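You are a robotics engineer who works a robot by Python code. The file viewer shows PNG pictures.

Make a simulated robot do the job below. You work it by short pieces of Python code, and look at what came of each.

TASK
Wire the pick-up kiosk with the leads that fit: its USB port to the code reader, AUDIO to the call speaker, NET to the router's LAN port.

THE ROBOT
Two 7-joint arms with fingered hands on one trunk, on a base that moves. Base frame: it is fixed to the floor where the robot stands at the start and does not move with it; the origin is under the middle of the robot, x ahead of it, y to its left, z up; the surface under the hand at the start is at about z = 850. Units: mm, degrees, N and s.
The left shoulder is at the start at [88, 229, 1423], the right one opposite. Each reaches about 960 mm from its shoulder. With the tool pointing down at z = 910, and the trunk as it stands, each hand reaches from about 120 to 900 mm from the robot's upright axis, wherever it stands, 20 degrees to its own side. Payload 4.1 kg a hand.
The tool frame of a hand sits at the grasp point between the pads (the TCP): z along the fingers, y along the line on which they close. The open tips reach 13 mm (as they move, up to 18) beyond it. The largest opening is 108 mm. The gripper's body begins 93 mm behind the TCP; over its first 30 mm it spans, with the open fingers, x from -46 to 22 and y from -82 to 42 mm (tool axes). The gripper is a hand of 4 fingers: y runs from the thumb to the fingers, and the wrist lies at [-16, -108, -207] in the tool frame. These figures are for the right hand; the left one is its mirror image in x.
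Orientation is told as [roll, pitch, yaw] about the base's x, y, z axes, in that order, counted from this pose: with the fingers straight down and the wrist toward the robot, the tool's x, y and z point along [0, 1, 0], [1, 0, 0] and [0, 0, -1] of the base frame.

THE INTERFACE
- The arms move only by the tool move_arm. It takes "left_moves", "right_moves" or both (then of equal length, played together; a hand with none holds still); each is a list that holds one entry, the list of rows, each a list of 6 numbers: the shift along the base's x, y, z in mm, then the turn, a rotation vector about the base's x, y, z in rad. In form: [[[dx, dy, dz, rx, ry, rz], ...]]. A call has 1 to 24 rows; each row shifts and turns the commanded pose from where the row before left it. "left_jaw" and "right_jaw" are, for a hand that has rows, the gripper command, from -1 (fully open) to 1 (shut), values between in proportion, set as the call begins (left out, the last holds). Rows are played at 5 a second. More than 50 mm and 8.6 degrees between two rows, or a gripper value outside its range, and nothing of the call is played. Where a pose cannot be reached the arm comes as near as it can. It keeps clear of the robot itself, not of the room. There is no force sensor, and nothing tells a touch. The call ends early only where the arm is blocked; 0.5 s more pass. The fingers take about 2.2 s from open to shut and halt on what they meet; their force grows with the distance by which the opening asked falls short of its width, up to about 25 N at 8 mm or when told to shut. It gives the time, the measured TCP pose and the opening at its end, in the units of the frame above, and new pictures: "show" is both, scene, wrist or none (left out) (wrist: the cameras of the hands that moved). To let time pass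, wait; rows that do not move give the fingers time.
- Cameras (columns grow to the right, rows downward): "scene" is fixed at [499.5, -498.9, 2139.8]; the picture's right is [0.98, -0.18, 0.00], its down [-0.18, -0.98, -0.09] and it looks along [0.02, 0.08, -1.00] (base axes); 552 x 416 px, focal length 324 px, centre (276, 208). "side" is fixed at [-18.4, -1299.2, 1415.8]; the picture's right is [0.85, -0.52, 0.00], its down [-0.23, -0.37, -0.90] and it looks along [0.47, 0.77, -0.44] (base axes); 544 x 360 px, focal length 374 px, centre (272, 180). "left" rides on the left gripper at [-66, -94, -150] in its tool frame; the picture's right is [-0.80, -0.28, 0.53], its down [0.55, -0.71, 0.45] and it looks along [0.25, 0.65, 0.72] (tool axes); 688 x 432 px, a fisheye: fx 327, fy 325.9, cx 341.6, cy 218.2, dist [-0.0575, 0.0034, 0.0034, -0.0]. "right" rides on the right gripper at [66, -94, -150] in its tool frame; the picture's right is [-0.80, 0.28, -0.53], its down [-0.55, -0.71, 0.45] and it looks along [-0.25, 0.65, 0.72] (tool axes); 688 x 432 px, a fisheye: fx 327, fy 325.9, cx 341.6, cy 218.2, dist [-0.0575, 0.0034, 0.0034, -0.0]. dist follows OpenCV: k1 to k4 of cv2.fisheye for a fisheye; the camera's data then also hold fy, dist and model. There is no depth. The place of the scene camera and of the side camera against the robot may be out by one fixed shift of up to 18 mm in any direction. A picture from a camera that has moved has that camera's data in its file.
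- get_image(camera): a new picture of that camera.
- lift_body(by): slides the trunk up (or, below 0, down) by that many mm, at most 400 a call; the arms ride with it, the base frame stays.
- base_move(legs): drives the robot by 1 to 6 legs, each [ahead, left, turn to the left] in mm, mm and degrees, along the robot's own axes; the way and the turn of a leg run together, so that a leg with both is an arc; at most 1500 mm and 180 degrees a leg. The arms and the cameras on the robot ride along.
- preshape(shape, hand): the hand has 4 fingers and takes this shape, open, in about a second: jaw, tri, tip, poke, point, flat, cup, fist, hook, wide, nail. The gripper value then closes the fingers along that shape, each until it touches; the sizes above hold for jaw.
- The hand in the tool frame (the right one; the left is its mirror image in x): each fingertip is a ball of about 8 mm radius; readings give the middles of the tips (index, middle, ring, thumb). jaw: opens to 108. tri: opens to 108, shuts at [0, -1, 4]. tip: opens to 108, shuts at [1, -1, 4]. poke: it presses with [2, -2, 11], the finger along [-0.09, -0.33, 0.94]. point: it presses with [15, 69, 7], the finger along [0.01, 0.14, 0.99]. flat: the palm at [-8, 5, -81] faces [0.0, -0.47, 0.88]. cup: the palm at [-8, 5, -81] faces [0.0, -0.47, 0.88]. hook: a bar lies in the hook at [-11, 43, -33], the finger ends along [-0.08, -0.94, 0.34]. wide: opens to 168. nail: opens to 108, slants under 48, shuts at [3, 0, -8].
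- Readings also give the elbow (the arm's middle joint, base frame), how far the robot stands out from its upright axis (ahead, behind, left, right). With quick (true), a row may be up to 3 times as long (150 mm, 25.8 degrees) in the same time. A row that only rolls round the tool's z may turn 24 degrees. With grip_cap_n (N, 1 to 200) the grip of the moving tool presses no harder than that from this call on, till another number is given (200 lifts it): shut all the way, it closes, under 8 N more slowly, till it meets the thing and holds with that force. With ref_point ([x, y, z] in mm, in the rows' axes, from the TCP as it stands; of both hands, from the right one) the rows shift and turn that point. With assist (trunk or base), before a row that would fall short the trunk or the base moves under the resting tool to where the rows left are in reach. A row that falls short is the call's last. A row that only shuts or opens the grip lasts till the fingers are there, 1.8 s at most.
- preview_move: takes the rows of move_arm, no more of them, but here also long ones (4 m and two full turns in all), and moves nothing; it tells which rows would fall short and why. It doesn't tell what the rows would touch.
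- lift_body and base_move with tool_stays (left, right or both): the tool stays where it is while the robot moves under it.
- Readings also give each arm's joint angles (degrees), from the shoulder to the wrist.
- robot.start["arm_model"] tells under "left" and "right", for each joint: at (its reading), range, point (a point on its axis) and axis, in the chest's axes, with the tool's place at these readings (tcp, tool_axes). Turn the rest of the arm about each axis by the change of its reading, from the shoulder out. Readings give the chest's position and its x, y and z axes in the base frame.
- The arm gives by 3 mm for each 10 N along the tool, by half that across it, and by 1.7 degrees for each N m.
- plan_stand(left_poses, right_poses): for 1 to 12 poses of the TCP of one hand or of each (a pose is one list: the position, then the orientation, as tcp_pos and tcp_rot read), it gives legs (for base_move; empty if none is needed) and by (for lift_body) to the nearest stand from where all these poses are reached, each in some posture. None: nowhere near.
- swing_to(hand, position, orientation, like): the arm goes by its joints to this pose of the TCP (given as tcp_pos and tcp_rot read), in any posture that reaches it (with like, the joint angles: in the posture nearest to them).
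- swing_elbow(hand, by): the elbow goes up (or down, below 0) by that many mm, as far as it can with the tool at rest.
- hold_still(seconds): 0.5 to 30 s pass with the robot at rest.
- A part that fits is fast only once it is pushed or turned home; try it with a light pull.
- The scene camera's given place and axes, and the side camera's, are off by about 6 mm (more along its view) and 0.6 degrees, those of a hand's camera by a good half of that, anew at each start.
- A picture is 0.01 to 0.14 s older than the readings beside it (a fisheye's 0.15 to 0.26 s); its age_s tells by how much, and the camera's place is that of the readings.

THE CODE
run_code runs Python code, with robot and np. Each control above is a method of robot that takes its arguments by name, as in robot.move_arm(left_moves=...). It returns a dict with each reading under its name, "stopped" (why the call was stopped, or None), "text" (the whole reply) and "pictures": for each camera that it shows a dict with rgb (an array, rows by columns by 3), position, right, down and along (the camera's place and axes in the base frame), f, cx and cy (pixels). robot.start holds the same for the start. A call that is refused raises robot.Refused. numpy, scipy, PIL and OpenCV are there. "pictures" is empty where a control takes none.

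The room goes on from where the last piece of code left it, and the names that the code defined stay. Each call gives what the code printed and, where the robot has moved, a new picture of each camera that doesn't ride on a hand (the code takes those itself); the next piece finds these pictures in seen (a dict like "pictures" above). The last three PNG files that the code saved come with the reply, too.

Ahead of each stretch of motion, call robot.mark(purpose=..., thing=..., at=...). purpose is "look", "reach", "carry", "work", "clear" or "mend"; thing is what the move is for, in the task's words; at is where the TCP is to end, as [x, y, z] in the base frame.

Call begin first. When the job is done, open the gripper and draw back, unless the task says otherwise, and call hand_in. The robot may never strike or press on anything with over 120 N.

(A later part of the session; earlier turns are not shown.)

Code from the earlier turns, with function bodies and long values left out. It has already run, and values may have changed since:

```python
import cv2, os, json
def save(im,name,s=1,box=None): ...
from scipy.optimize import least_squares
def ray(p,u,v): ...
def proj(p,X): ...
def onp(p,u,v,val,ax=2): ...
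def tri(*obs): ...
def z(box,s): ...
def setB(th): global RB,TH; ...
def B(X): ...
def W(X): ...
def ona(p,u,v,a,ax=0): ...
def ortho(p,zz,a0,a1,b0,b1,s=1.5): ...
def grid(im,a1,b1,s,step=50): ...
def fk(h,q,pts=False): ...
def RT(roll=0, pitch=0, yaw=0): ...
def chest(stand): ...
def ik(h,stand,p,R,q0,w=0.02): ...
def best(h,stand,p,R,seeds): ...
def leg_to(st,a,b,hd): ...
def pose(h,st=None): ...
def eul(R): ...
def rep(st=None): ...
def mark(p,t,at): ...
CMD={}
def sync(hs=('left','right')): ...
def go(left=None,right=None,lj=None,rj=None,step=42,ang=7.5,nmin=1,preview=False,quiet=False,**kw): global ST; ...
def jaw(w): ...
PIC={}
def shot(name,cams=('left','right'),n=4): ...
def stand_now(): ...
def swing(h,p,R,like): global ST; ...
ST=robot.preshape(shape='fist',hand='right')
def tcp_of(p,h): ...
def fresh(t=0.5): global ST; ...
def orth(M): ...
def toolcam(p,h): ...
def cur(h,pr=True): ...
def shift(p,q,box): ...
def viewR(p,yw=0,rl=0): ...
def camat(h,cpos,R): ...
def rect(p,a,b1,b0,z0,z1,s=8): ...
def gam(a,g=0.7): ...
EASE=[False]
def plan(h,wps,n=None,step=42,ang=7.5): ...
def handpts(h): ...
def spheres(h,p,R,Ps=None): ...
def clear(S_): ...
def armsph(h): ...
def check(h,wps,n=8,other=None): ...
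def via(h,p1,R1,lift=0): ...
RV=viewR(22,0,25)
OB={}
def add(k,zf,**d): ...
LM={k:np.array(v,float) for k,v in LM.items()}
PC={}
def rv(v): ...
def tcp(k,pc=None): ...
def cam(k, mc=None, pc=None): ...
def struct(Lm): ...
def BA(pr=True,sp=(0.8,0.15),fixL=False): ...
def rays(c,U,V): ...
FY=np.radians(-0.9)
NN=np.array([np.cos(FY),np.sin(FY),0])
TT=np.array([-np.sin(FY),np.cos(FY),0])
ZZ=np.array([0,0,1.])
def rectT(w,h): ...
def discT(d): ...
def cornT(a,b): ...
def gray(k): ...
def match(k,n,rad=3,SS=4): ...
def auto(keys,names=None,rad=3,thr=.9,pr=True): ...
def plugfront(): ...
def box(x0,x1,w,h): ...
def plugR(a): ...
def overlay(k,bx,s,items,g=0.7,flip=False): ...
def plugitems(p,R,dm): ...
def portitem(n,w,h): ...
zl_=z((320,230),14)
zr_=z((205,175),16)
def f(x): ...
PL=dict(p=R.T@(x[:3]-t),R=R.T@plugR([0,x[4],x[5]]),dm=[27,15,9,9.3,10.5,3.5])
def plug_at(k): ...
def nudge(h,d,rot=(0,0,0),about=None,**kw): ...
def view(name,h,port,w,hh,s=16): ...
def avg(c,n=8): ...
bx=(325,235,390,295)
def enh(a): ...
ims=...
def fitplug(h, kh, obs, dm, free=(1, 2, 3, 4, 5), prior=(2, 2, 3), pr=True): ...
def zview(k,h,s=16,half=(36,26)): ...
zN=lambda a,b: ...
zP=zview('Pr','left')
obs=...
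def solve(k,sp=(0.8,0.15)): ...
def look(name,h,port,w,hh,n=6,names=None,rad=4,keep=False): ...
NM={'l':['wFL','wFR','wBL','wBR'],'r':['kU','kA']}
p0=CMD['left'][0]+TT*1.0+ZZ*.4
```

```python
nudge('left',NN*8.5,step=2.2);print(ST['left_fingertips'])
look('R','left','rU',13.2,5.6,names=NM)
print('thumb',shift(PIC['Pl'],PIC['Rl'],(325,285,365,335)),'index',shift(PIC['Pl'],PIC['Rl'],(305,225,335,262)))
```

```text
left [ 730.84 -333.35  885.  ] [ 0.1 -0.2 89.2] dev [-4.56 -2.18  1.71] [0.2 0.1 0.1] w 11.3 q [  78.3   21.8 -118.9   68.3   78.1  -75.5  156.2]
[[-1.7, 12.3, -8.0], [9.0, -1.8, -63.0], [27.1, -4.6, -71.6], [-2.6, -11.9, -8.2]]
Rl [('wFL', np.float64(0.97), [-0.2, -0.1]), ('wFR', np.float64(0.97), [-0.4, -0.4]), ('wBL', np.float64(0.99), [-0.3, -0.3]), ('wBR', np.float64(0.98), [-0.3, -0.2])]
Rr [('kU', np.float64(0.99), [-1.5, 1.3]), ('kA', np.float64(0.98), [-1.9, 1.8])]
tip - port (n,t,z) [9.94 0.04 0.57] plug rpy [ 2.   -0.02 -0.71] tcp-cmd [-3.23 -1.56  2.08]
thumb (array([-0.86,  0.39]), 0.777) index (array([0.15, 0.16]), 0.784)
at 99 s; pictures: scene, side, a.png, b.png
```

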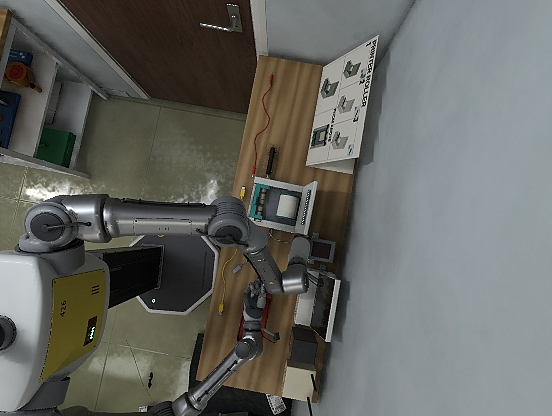

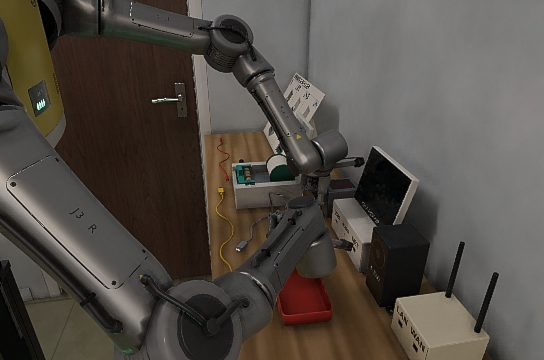

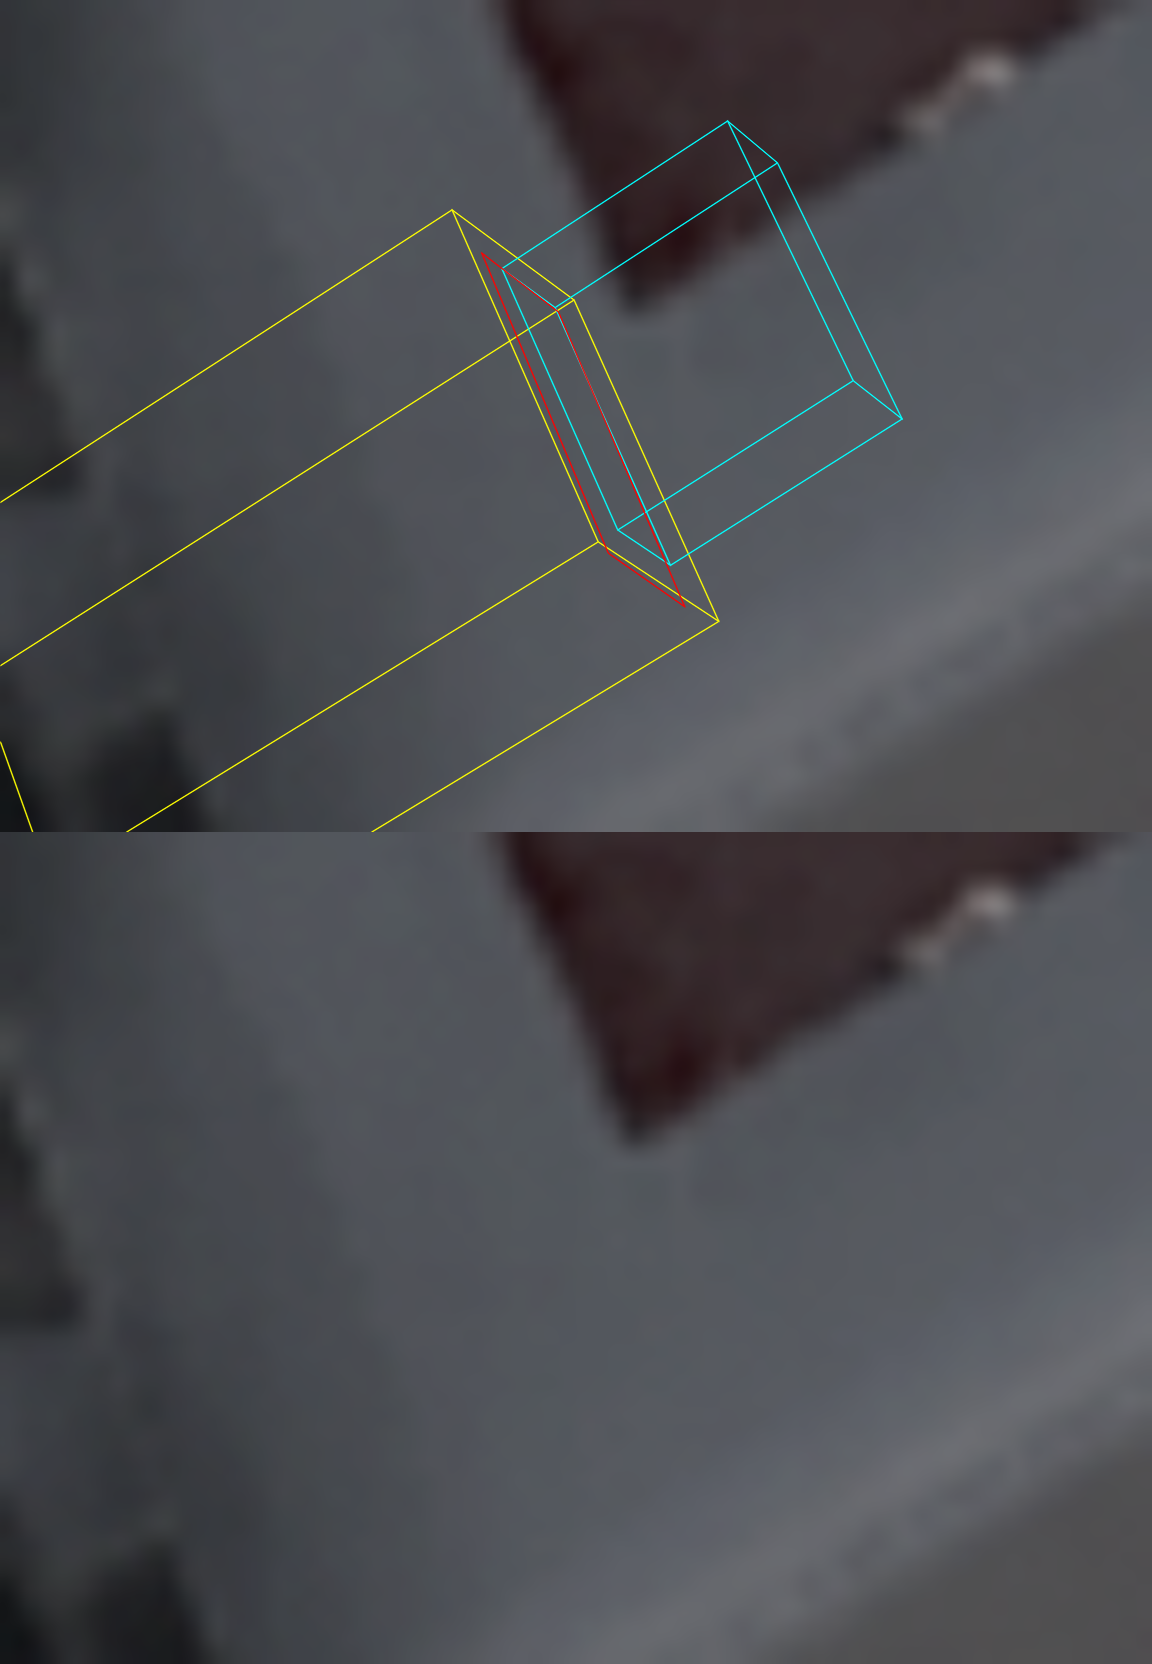

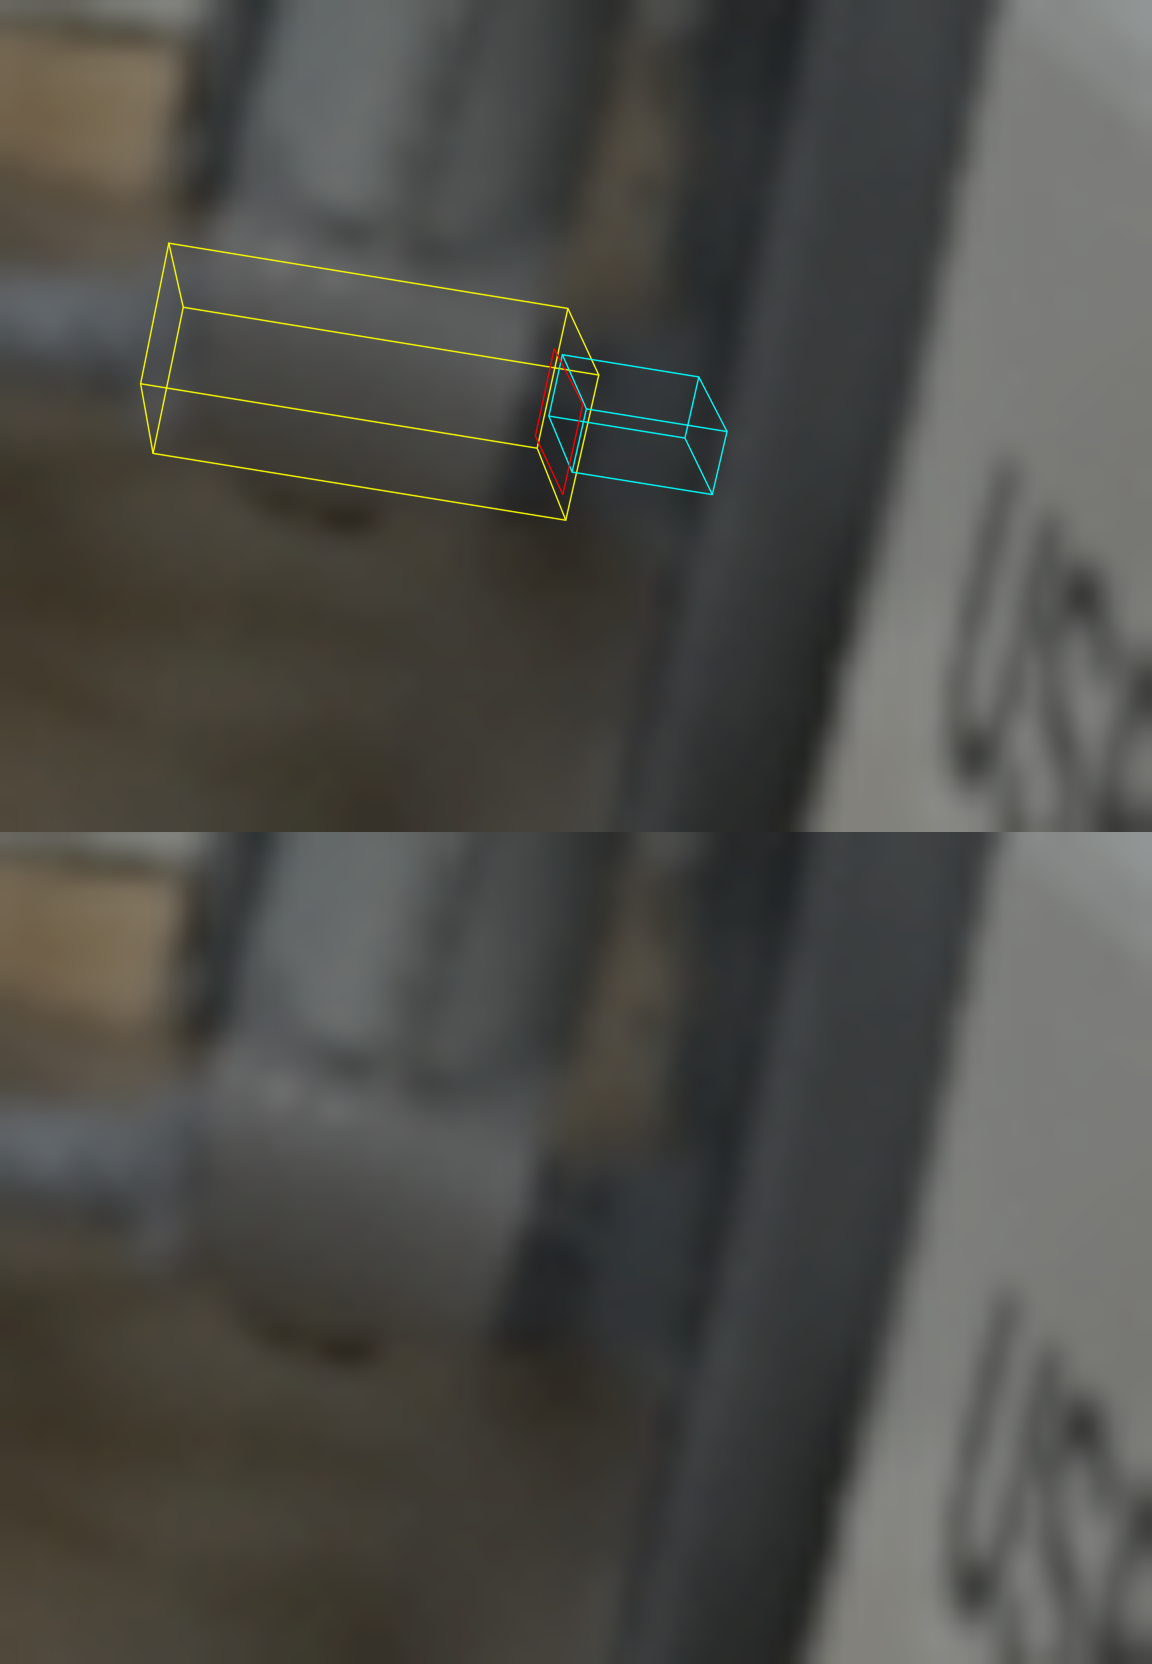

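```python
nudge('left',NN*2.5,step=1.3);print(ST['left_fingertips'])
look('S','left','rU',13.2,5.6,names=NM)
def strip(keys,bx,s=10,flip=False,g=.6):
    ims=[cv2.resize(np.ascontiguousarray(gam(PIC[k]['rgb'],g)[bx[1]:bx[3],bx[0]:bx[2]][::(-1 if flip else 1),::(-1 if flip else 1)]),None,fx=s,fy=s,interpolation=cv2.INTER_CUBIC) for k in keys]
    return np.vstack(ims)
save(strip(['Pr','Qr','Rr','Sr'],(140,163,220,195),12,True),'a.png');os.remove('b.png')
```

```text
left [ 731.43 -332.92  885.1 ] [ 0.1 -0.2 89.3] dev [-6.48 -1.71  1.81] [0.2 0.1 0.2] w 11.3 q [  78.1   21.5 -118.7   67.5   78.3  -75.6  155.8]
[[-1.7, 12.3, -8.0], [9.0, -1.8, -63.0], [27.1, -4.6, -71.6], [-2.6, -11.9, -8.2]]
Sl [('wFL', np.float64(0.97), [0.1, 1.5]), ('wFR', np.float64(0.97), [-0.4, 0.9]), ('wBL', np.float64(0.99), [-0.7, 1.8]), ('wBR', np.float64(0.98), [-1.2, 2.0])]
Sr [('kU', np.float64(0.99), [-1.6, 0.6]), ('kA', np.float64(0.98), [-2.0, 0.9])]
tip - port (n,t,z) [10.47 -0.4   0.76] plug rpy [ 2.02  0.04 -0.57] tcp-cmd [-5.21 -2.03  2.31]
at 100 s; pictures: scene, side, a.png
```

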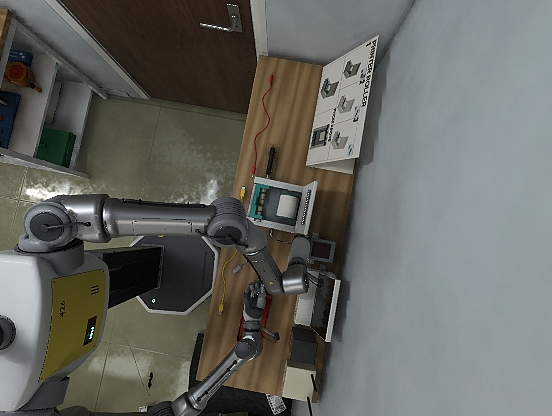

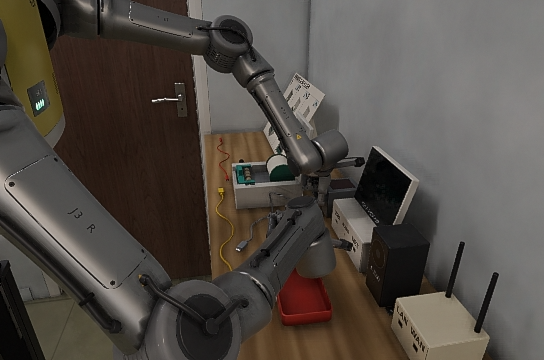

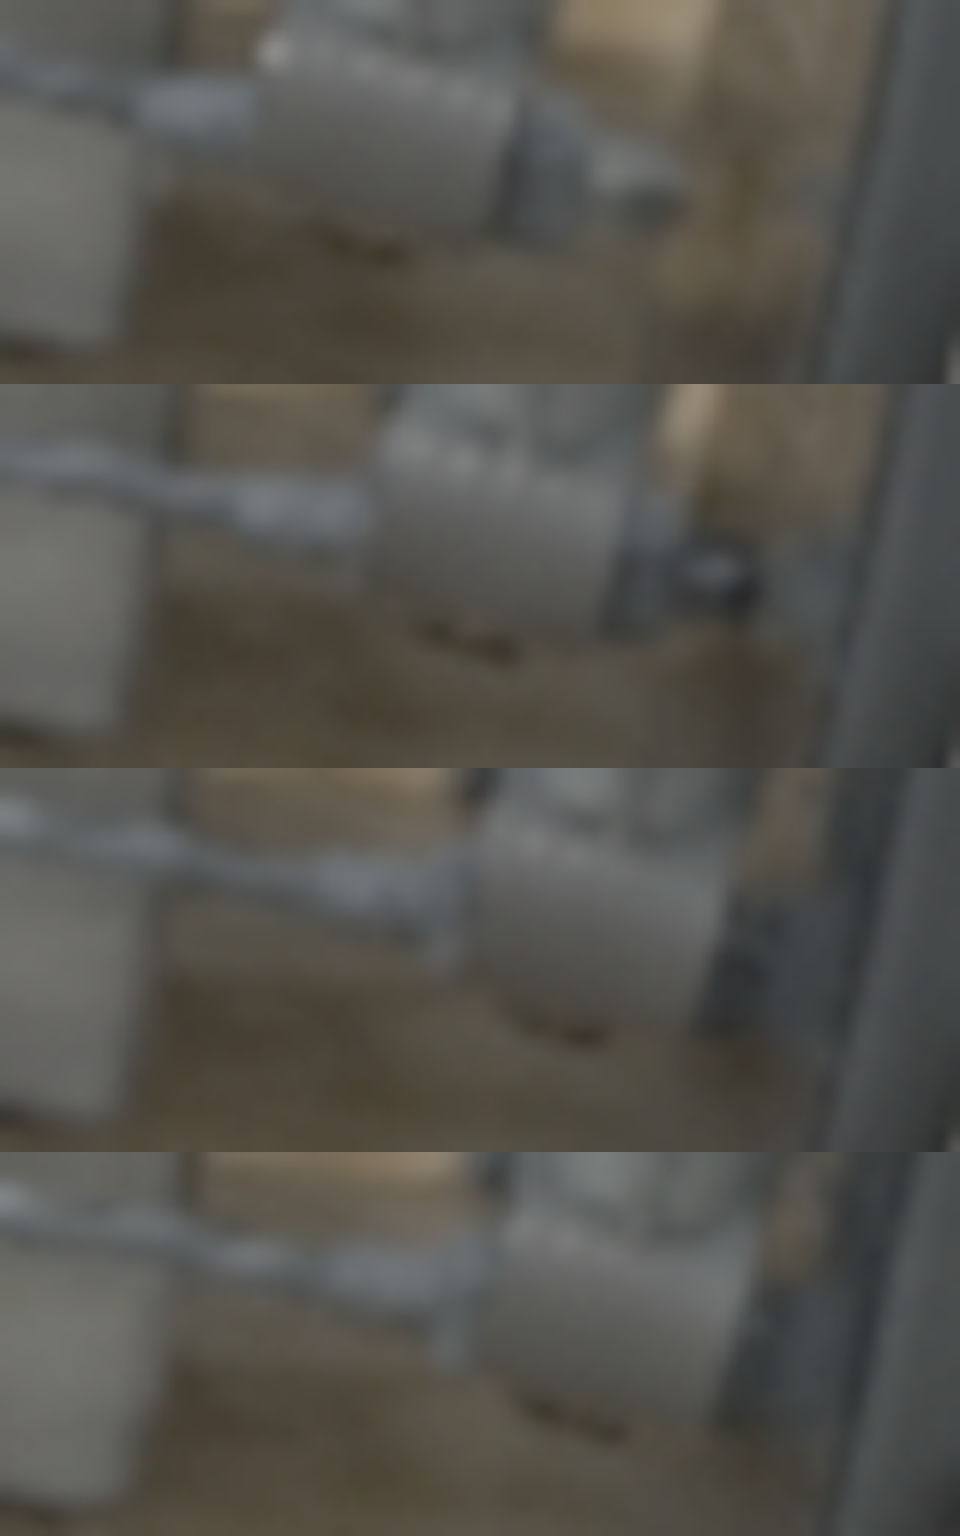

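```python
nudge('left',-NN*4.5,step=2.5,quiet=True)
nudge('left',-NN*4,step=1.4,lj=1.0,grip_cap_n=2);print(ST['left_fingertips'])
look('T','left','rU',13.2,5.6,names=NM)
save(strip(['Qr','Sr','Tr'],(140,163,220,195),12,True),'a.png');os.remove('b.png')
```

```text
left [ 730.52 -334.21  886.4 ] [ 0.  -0.2 89.2] dev [ 1.12 -3.14  3.11] [ 0.2 -0.   0.1] w 11.7 q [  78.5   22.3 -118.7   69.7   77.6  -75.8  157.2]
[[-1.7, 15.7, -6.9], [9.1, -2.5, -61.3], [26.8, -4.8, -68.0], [-1.7, -12.6, -8.9]]
Tl [('wFL', np.float64(0.97), [-1.8, 0.7]), ('wFR', np.float64(0.96), [-3.0, -0.1]), ('wBL', np.float64(0.99), [-2.5, 1.0]), ('wBR', np.float64(0.98), [-3.2, 0.9])]
Tr [('kU', np.float64(0.99), [-1.8, 0.1]), ('kA', np.float64(0.98), [-2.3, 0.3])]
tip - port (n,t,z) [ 9.06 -1.23  1.32] plug rpy [ 2.08 -0.28 -0.73] tcp-cmd [ 1.89 -2.9   2.71]
at 102 s; pictures: scene, side, a.png
```

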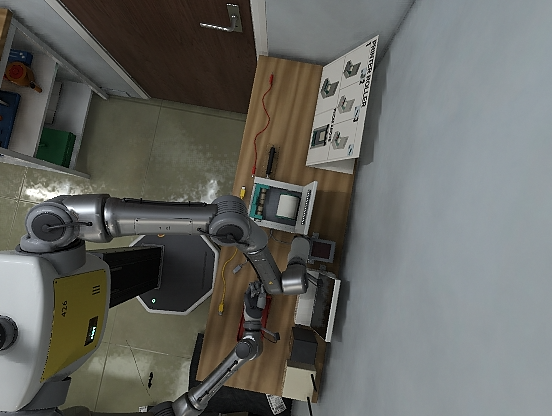

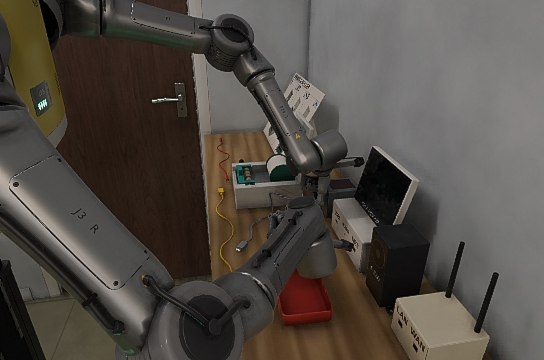

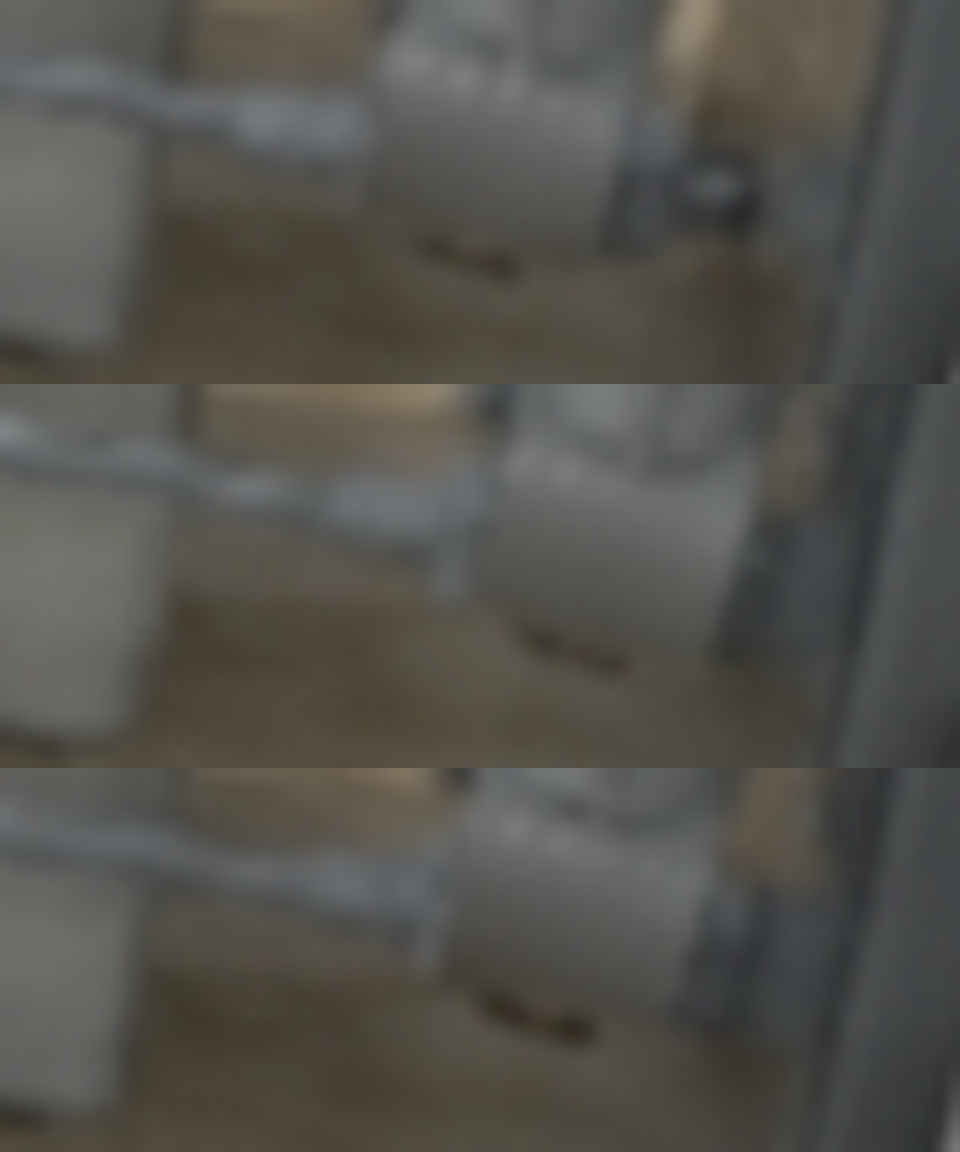

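```python
nudge('left',-NN*4,step=2,quiet=True)
look('U','left','rU',13.2,5.6,names=NM,n=4)
mark('clear','USB lead at the code reader',[700,-345,940])
nudge('left',[0,0,0],lj=jaw(27),grip_cap_n=25)
EASE[0]=True
go(left=[(CMD['left'][0]+[-6,-1,25],None),([690,-350,950],None)],step=20)
l,r=shot('V',n=6)
auto(['Vl','Vr'],['wFL','wFR','wBL','wBR','kU'],4);auto(['Vr'],['kA'],4);solve('Vl');solve('Vr')
save(strip(['Sr','Tr','Ur','Vr'],(140,163,220,195),12,True),'a.png');save(l,'b.png',2)
def seated(k,port,s=14,half=(45,30),gap=0):
    p=LM[port]-NN*gap;Rp=plugR([0,0,np.degrees(FY)]);u=proj(cam(k),p-NN*10).round().astype(int);bx=(max(0,u[0]-half[0]),max(0,u[1]-half[1]),u[0]+half[0],u[1]+half[1]);fl=cam(k)['down'][2]>0
    return np.vstack([overlay(k,bx,s,plugitems(p,Rp,PL['dm'])[:1],flip=fl),overlay(k,bx,s,[],flip=fl)])
save(np.hstack([seated('Vl','rU',9),seated('Vr','rU',9)]),'c.png')
```

```text
Ul [('wFL', np.float64(0.97), [-2.1, 0.0]), ('wFR', np.float64(0.98), [-2.6, -0.6]), ('wBL', np.float64(0.99), [-2.4, -0.2]), ('wBR', np.float64(0.98), [-2.3, -0.3])]
Ur [('kU', np.float64(0.99), [-1.7, 0.2]), ('kA', np.float64(0.97), [-2.3, 0.5])]
tip - port (n,t,z) [ 4.52 -0.93  0.62] plug rpy [ 1.96 -0.15 -0.84] tcp-cmd [ 1.34 -2.54  2.07]
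left [ 725.14 -332.05  883.9 ] [ 0.1 -0.2 89.1] dev [-0.27 -1.03  0.61] [0.2 0.1 0. ] w 25.8 q [  78.5   22.8 -118.8   71.    77.2  -75.7  158. ]
left [ 688.99 -353.95  952.4 ] [ 0.1 -0.2 89.1] dev [-1.01 -3.95  2.4 ] [0.2 0.1 0. ] w 25.9 q [  85.7   29.1 -117.    89.3   78.2  -81.1  166.7]
Vl [('wFL', np.float64(0.99), [1.1, 2.2]), ('wFR', np.float64(0.99), [1.1, 2.6]), ('wBL', np.float64(0.99), [0.9, 2.4]), ('wBR', np.float64(0.99), [1.1, 2.7])]
Vr [('kU', np.float64(0.99), [-3.7, -1.8])]
Vr []
at 106 s; pictures: scene, side, a.png, b.png, c.png
```

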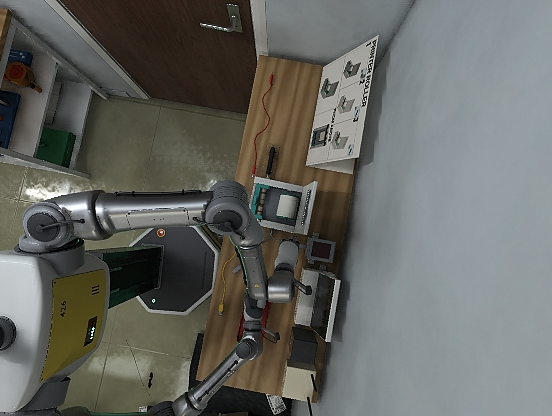

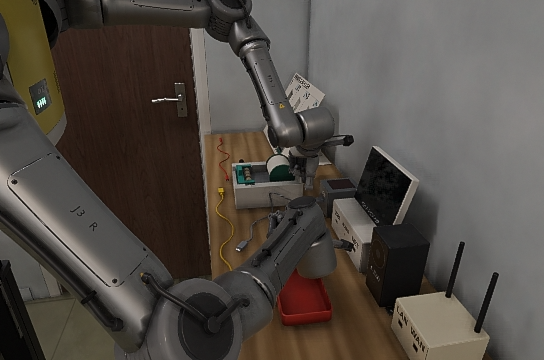

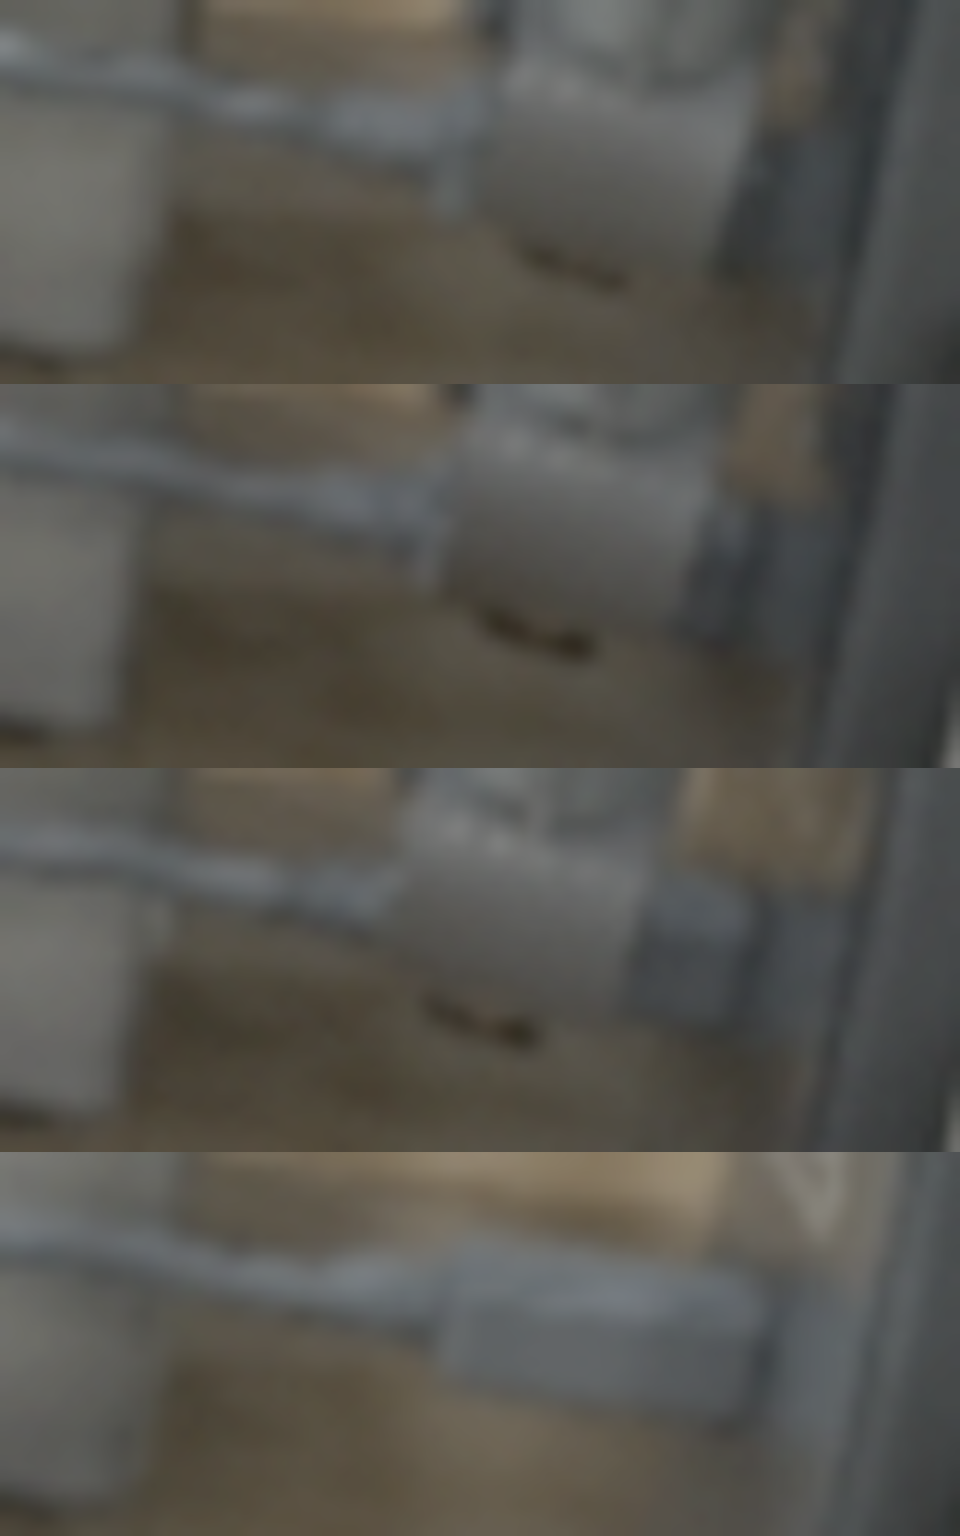

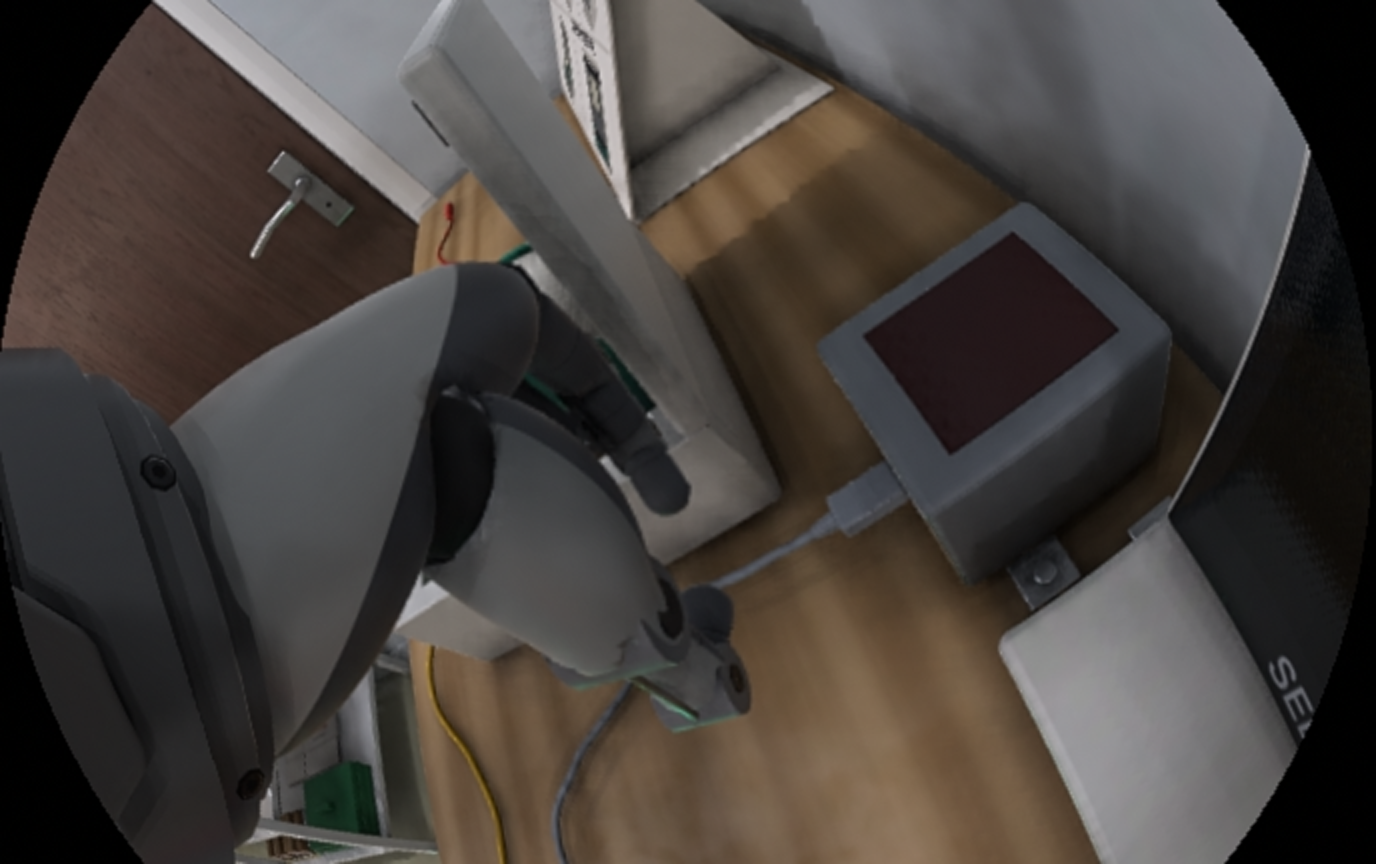

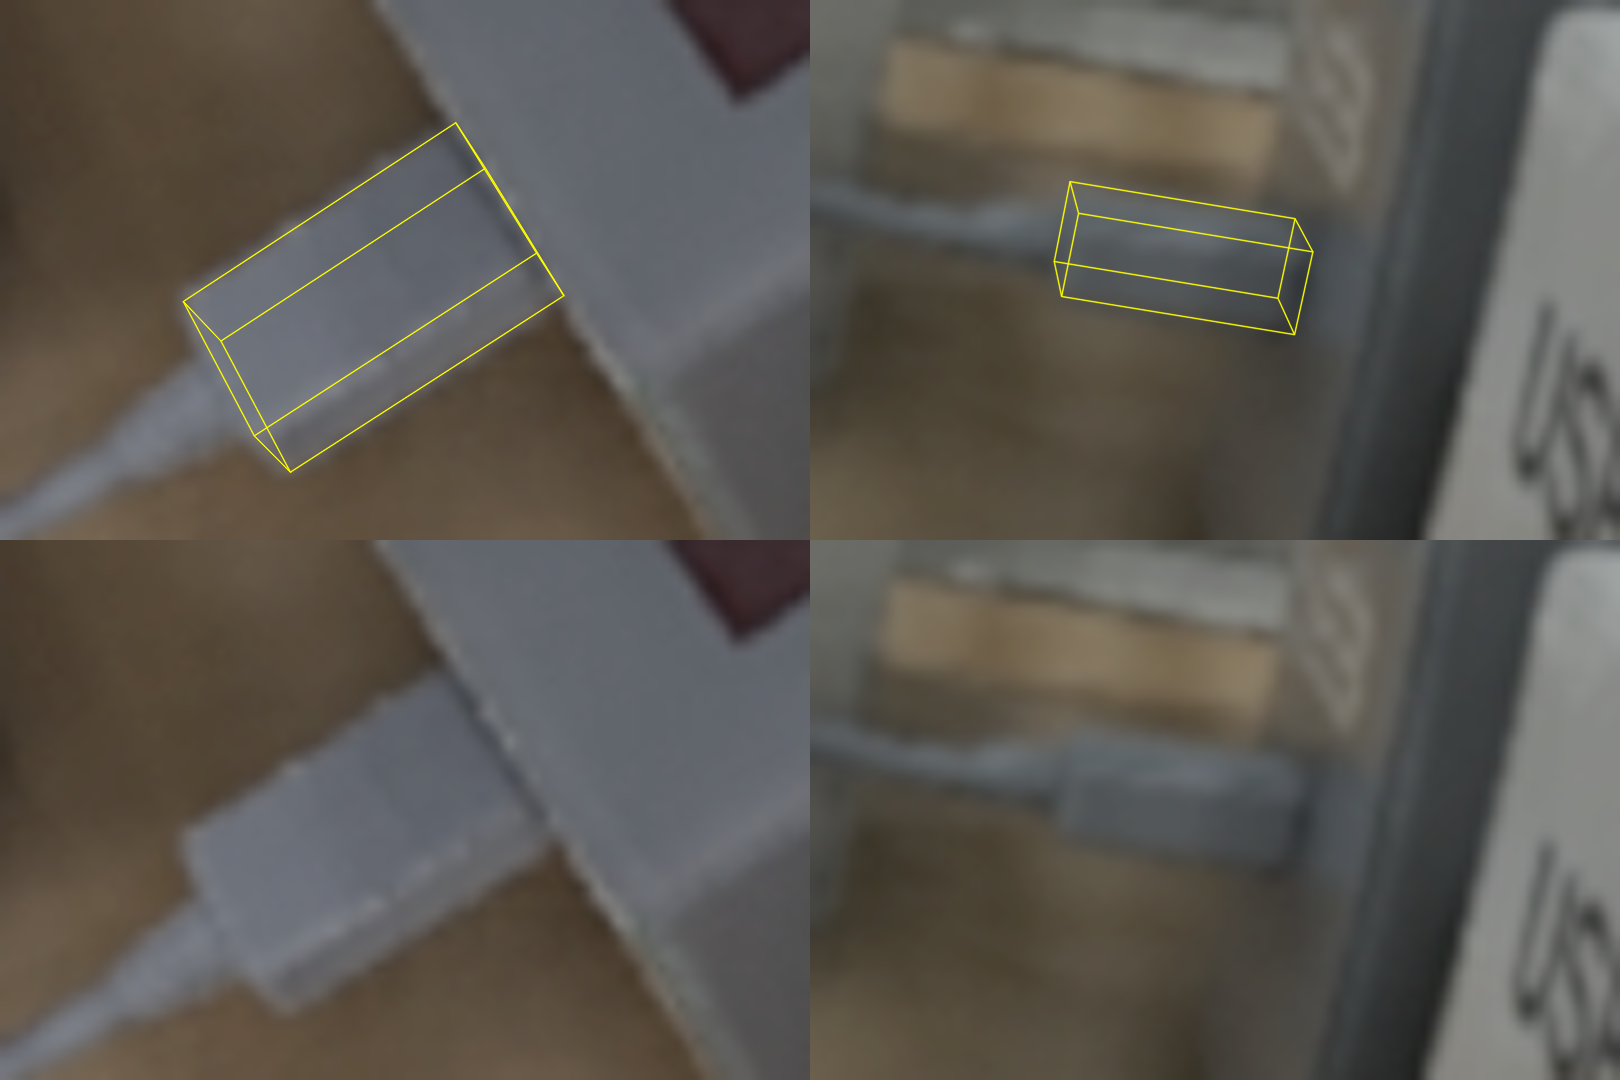

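```python
for kk in [q for q in OB if q[0]=='Vr']: del OB[kk]
OFF=np.array([-11.5,-14.5,0])  # fixed cameras against the robot's frame, near the kiosk
sc=avg('scene',3);sd=avg('side',3)
save(grid(ortho(sc,855,420,780,-660,-260,3),780,-260,3),'a.png');save(sd,'b.png',10,(205,185,295,285))
```

```text
at 106 s; pictures: a.png, b.png
```

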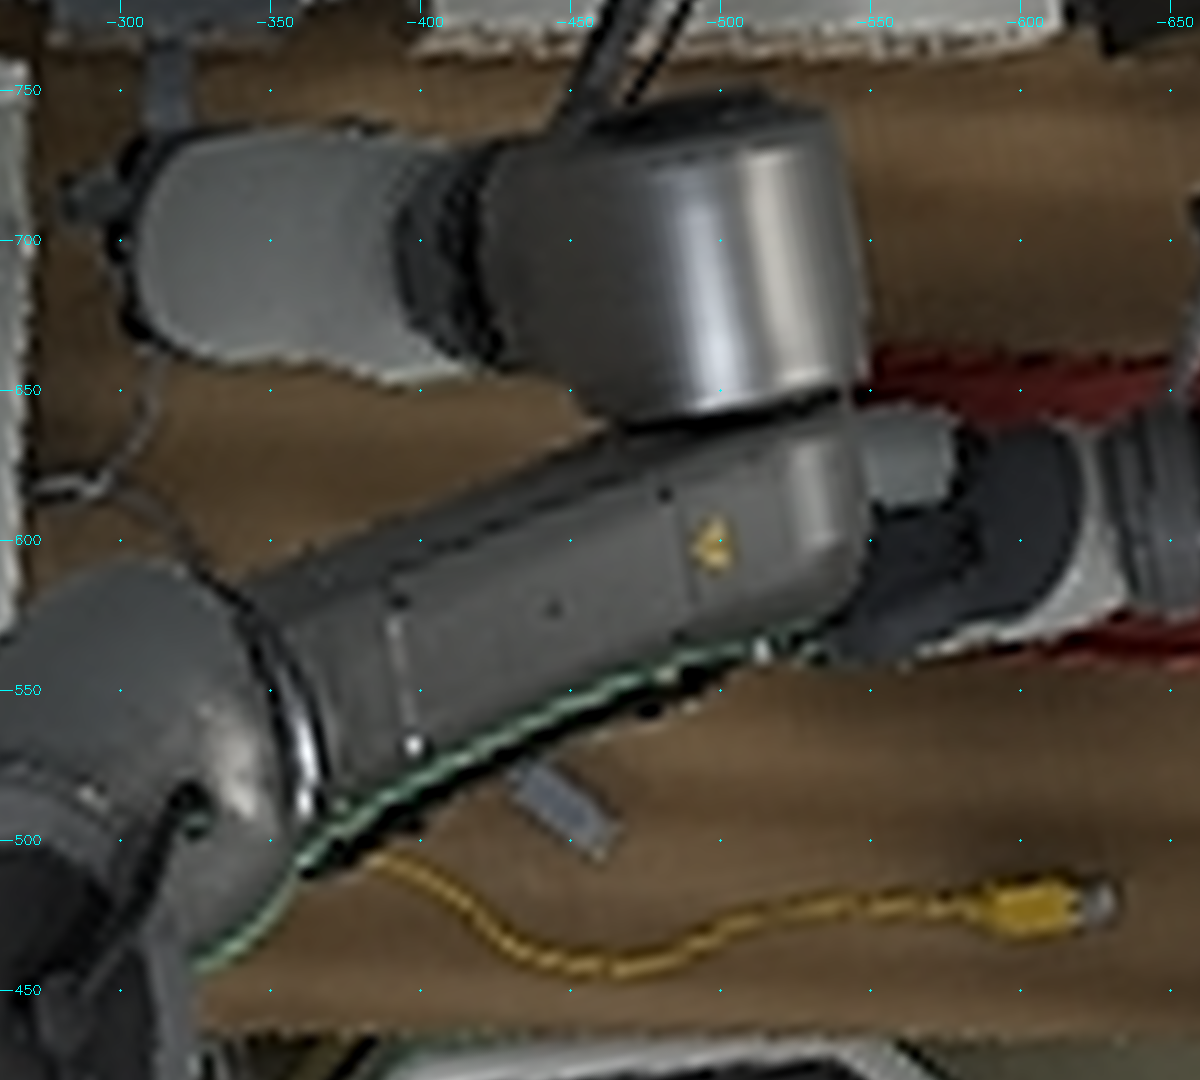

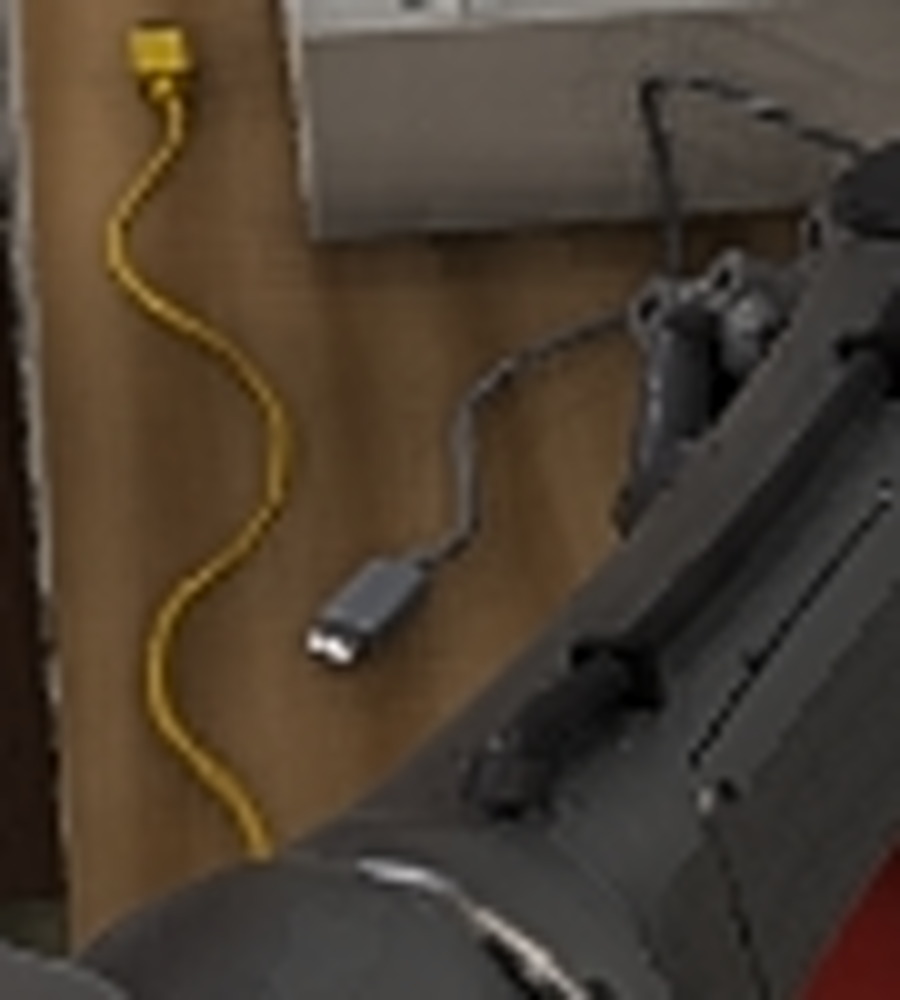

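```python
pv2,_=camat('right',(680,-755,966),RV)
A=dict(left=[([600,-385,965],RT(0,0,30)),([505,-453,910],RT(0,0,-36))],right=[(pv2,RV)])
SR=check('right',A['right'],2);check('left',A['left'],8,SR)
go(**A,preview=True)
```

```text
[ 608. -526.  967.] [ 24.  29. -41.  88. 112. -51. 124.] err 0.0 mrg 48 [(22, 'tray', 7), (43, 'table', 7)] arms 121
[ 607. -581.  966.] [ 20.  32. -34.  89. 112. -59. 122.] err 0.0 mrg 50 [(21, 'tray', 7), (42, 'table', 7)] arms 154
[ 666. -357.  959.] [  73.   37. -102.   99.   57.  -92.  156.] err 0.1 mrg 16 [(30, 'lid', 6), (62, 'roll', 9)] arms 157
[ 642. -366.  963.] [ 67.  41. -98. 109.  43. -94. 145.] err 0.0 mrg 21 [(49, 'lid', 8), (70, 'roll', 9)] arms 150
[ 618. -376.  965.] [ 62.  45. -96. 115.  31. -92. 134.] err 0.0 mrg 23 [(69, 'lid', 8), (80, 'roll', 9)] arms 144
[ 595. -388.  965.] [ 56.  48. -93. 120.  21. -87. 120.] err 0.0 mrg 24 [(88, 'lid', 9), (93, 'prn', 9)] arms 156
[ 572. -401.  959.] [ 50.  50. -90. 123.  12. -80. 105.] err 0.0 mrg 21 [(102, 'prn', 9), (108, 'table', 0)] arms 166
[ 549. -417.  948.] [ 44.  52. -88. 124.   7. -71.  91.] err 0.0 mrg 20 [(97, 'table', 0), (112, 'prn', 11)] arms 141
[ 527. -434.  931.] [ 41.  52. -87. 124.   5. -60.  77.] err 0.0 mrg 20 [(80, 'table', 0), (111, 'tray', 0)] arms 121
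[ 505. -453.  910.] [ 39.  52. -89. 122.   6. -50.  64.] err 0.0 mrg 22 [(59, 'table', 0), (81, 'tray', 5)] arms 107
25 every row is in reach
left fingertips at the last pose, as now bent (base frame): [[327.0, -619.0, 919.0], [321.0, -593.0, 963.0], [334.0, -580.0, 972.0], [304.0, -583.0, 921.0]]
right fingertips at the last pose, as now bent (base frame): [[366.0, -762.0, 949.0], [332.0, -805.0, 954.0], [316.0, -806.0, 963.0], [358.0, -769.0, 938.0]]
at 106 s; pictures: scene, side
```

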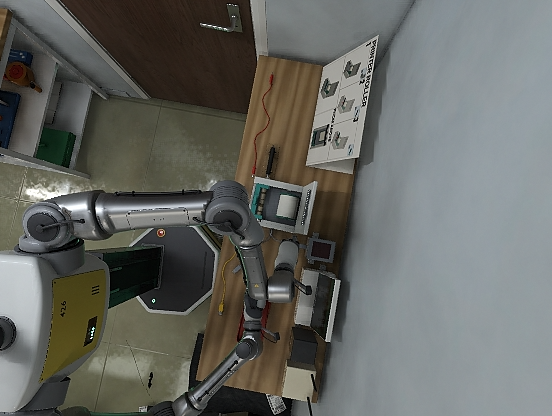

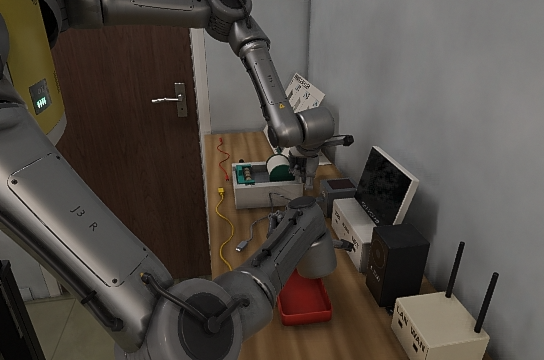

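```python
mark('reach','USB lead, other plug',[505,-453,850])
EASE[0]=False
A['left'][1]=([505,-453,892],RT(0,0,-36))
go(**A,ang=7,lj=jaw(28))
l,r=shot('W',n=5);save(l,'a.png',12,(310,230,430,350));save(r,'b.png',2)
```

```text
left [ 507.27 -453.58  892.  ] [ -0.   -0.2 -36.1] dev [ 2.27 -0.58  0.  ] [-0.12 -0.16 -0.1 ] w 26.8 q [  69.2   47.7 -126.9  116.   -14.7  -41.8  109.1]
right [ 606.72 -578.01  966.  ] [-129.    57.1  136.1] dev [-0.38  2.7   0.17] [ 0.14 -0.03 -0.  ] w 0.0 q [ 23.8  36.6 -41.6  90.5 120.  -52.1 119.8]
at 111 s; pictures: scene, side, a.png, b.png
```

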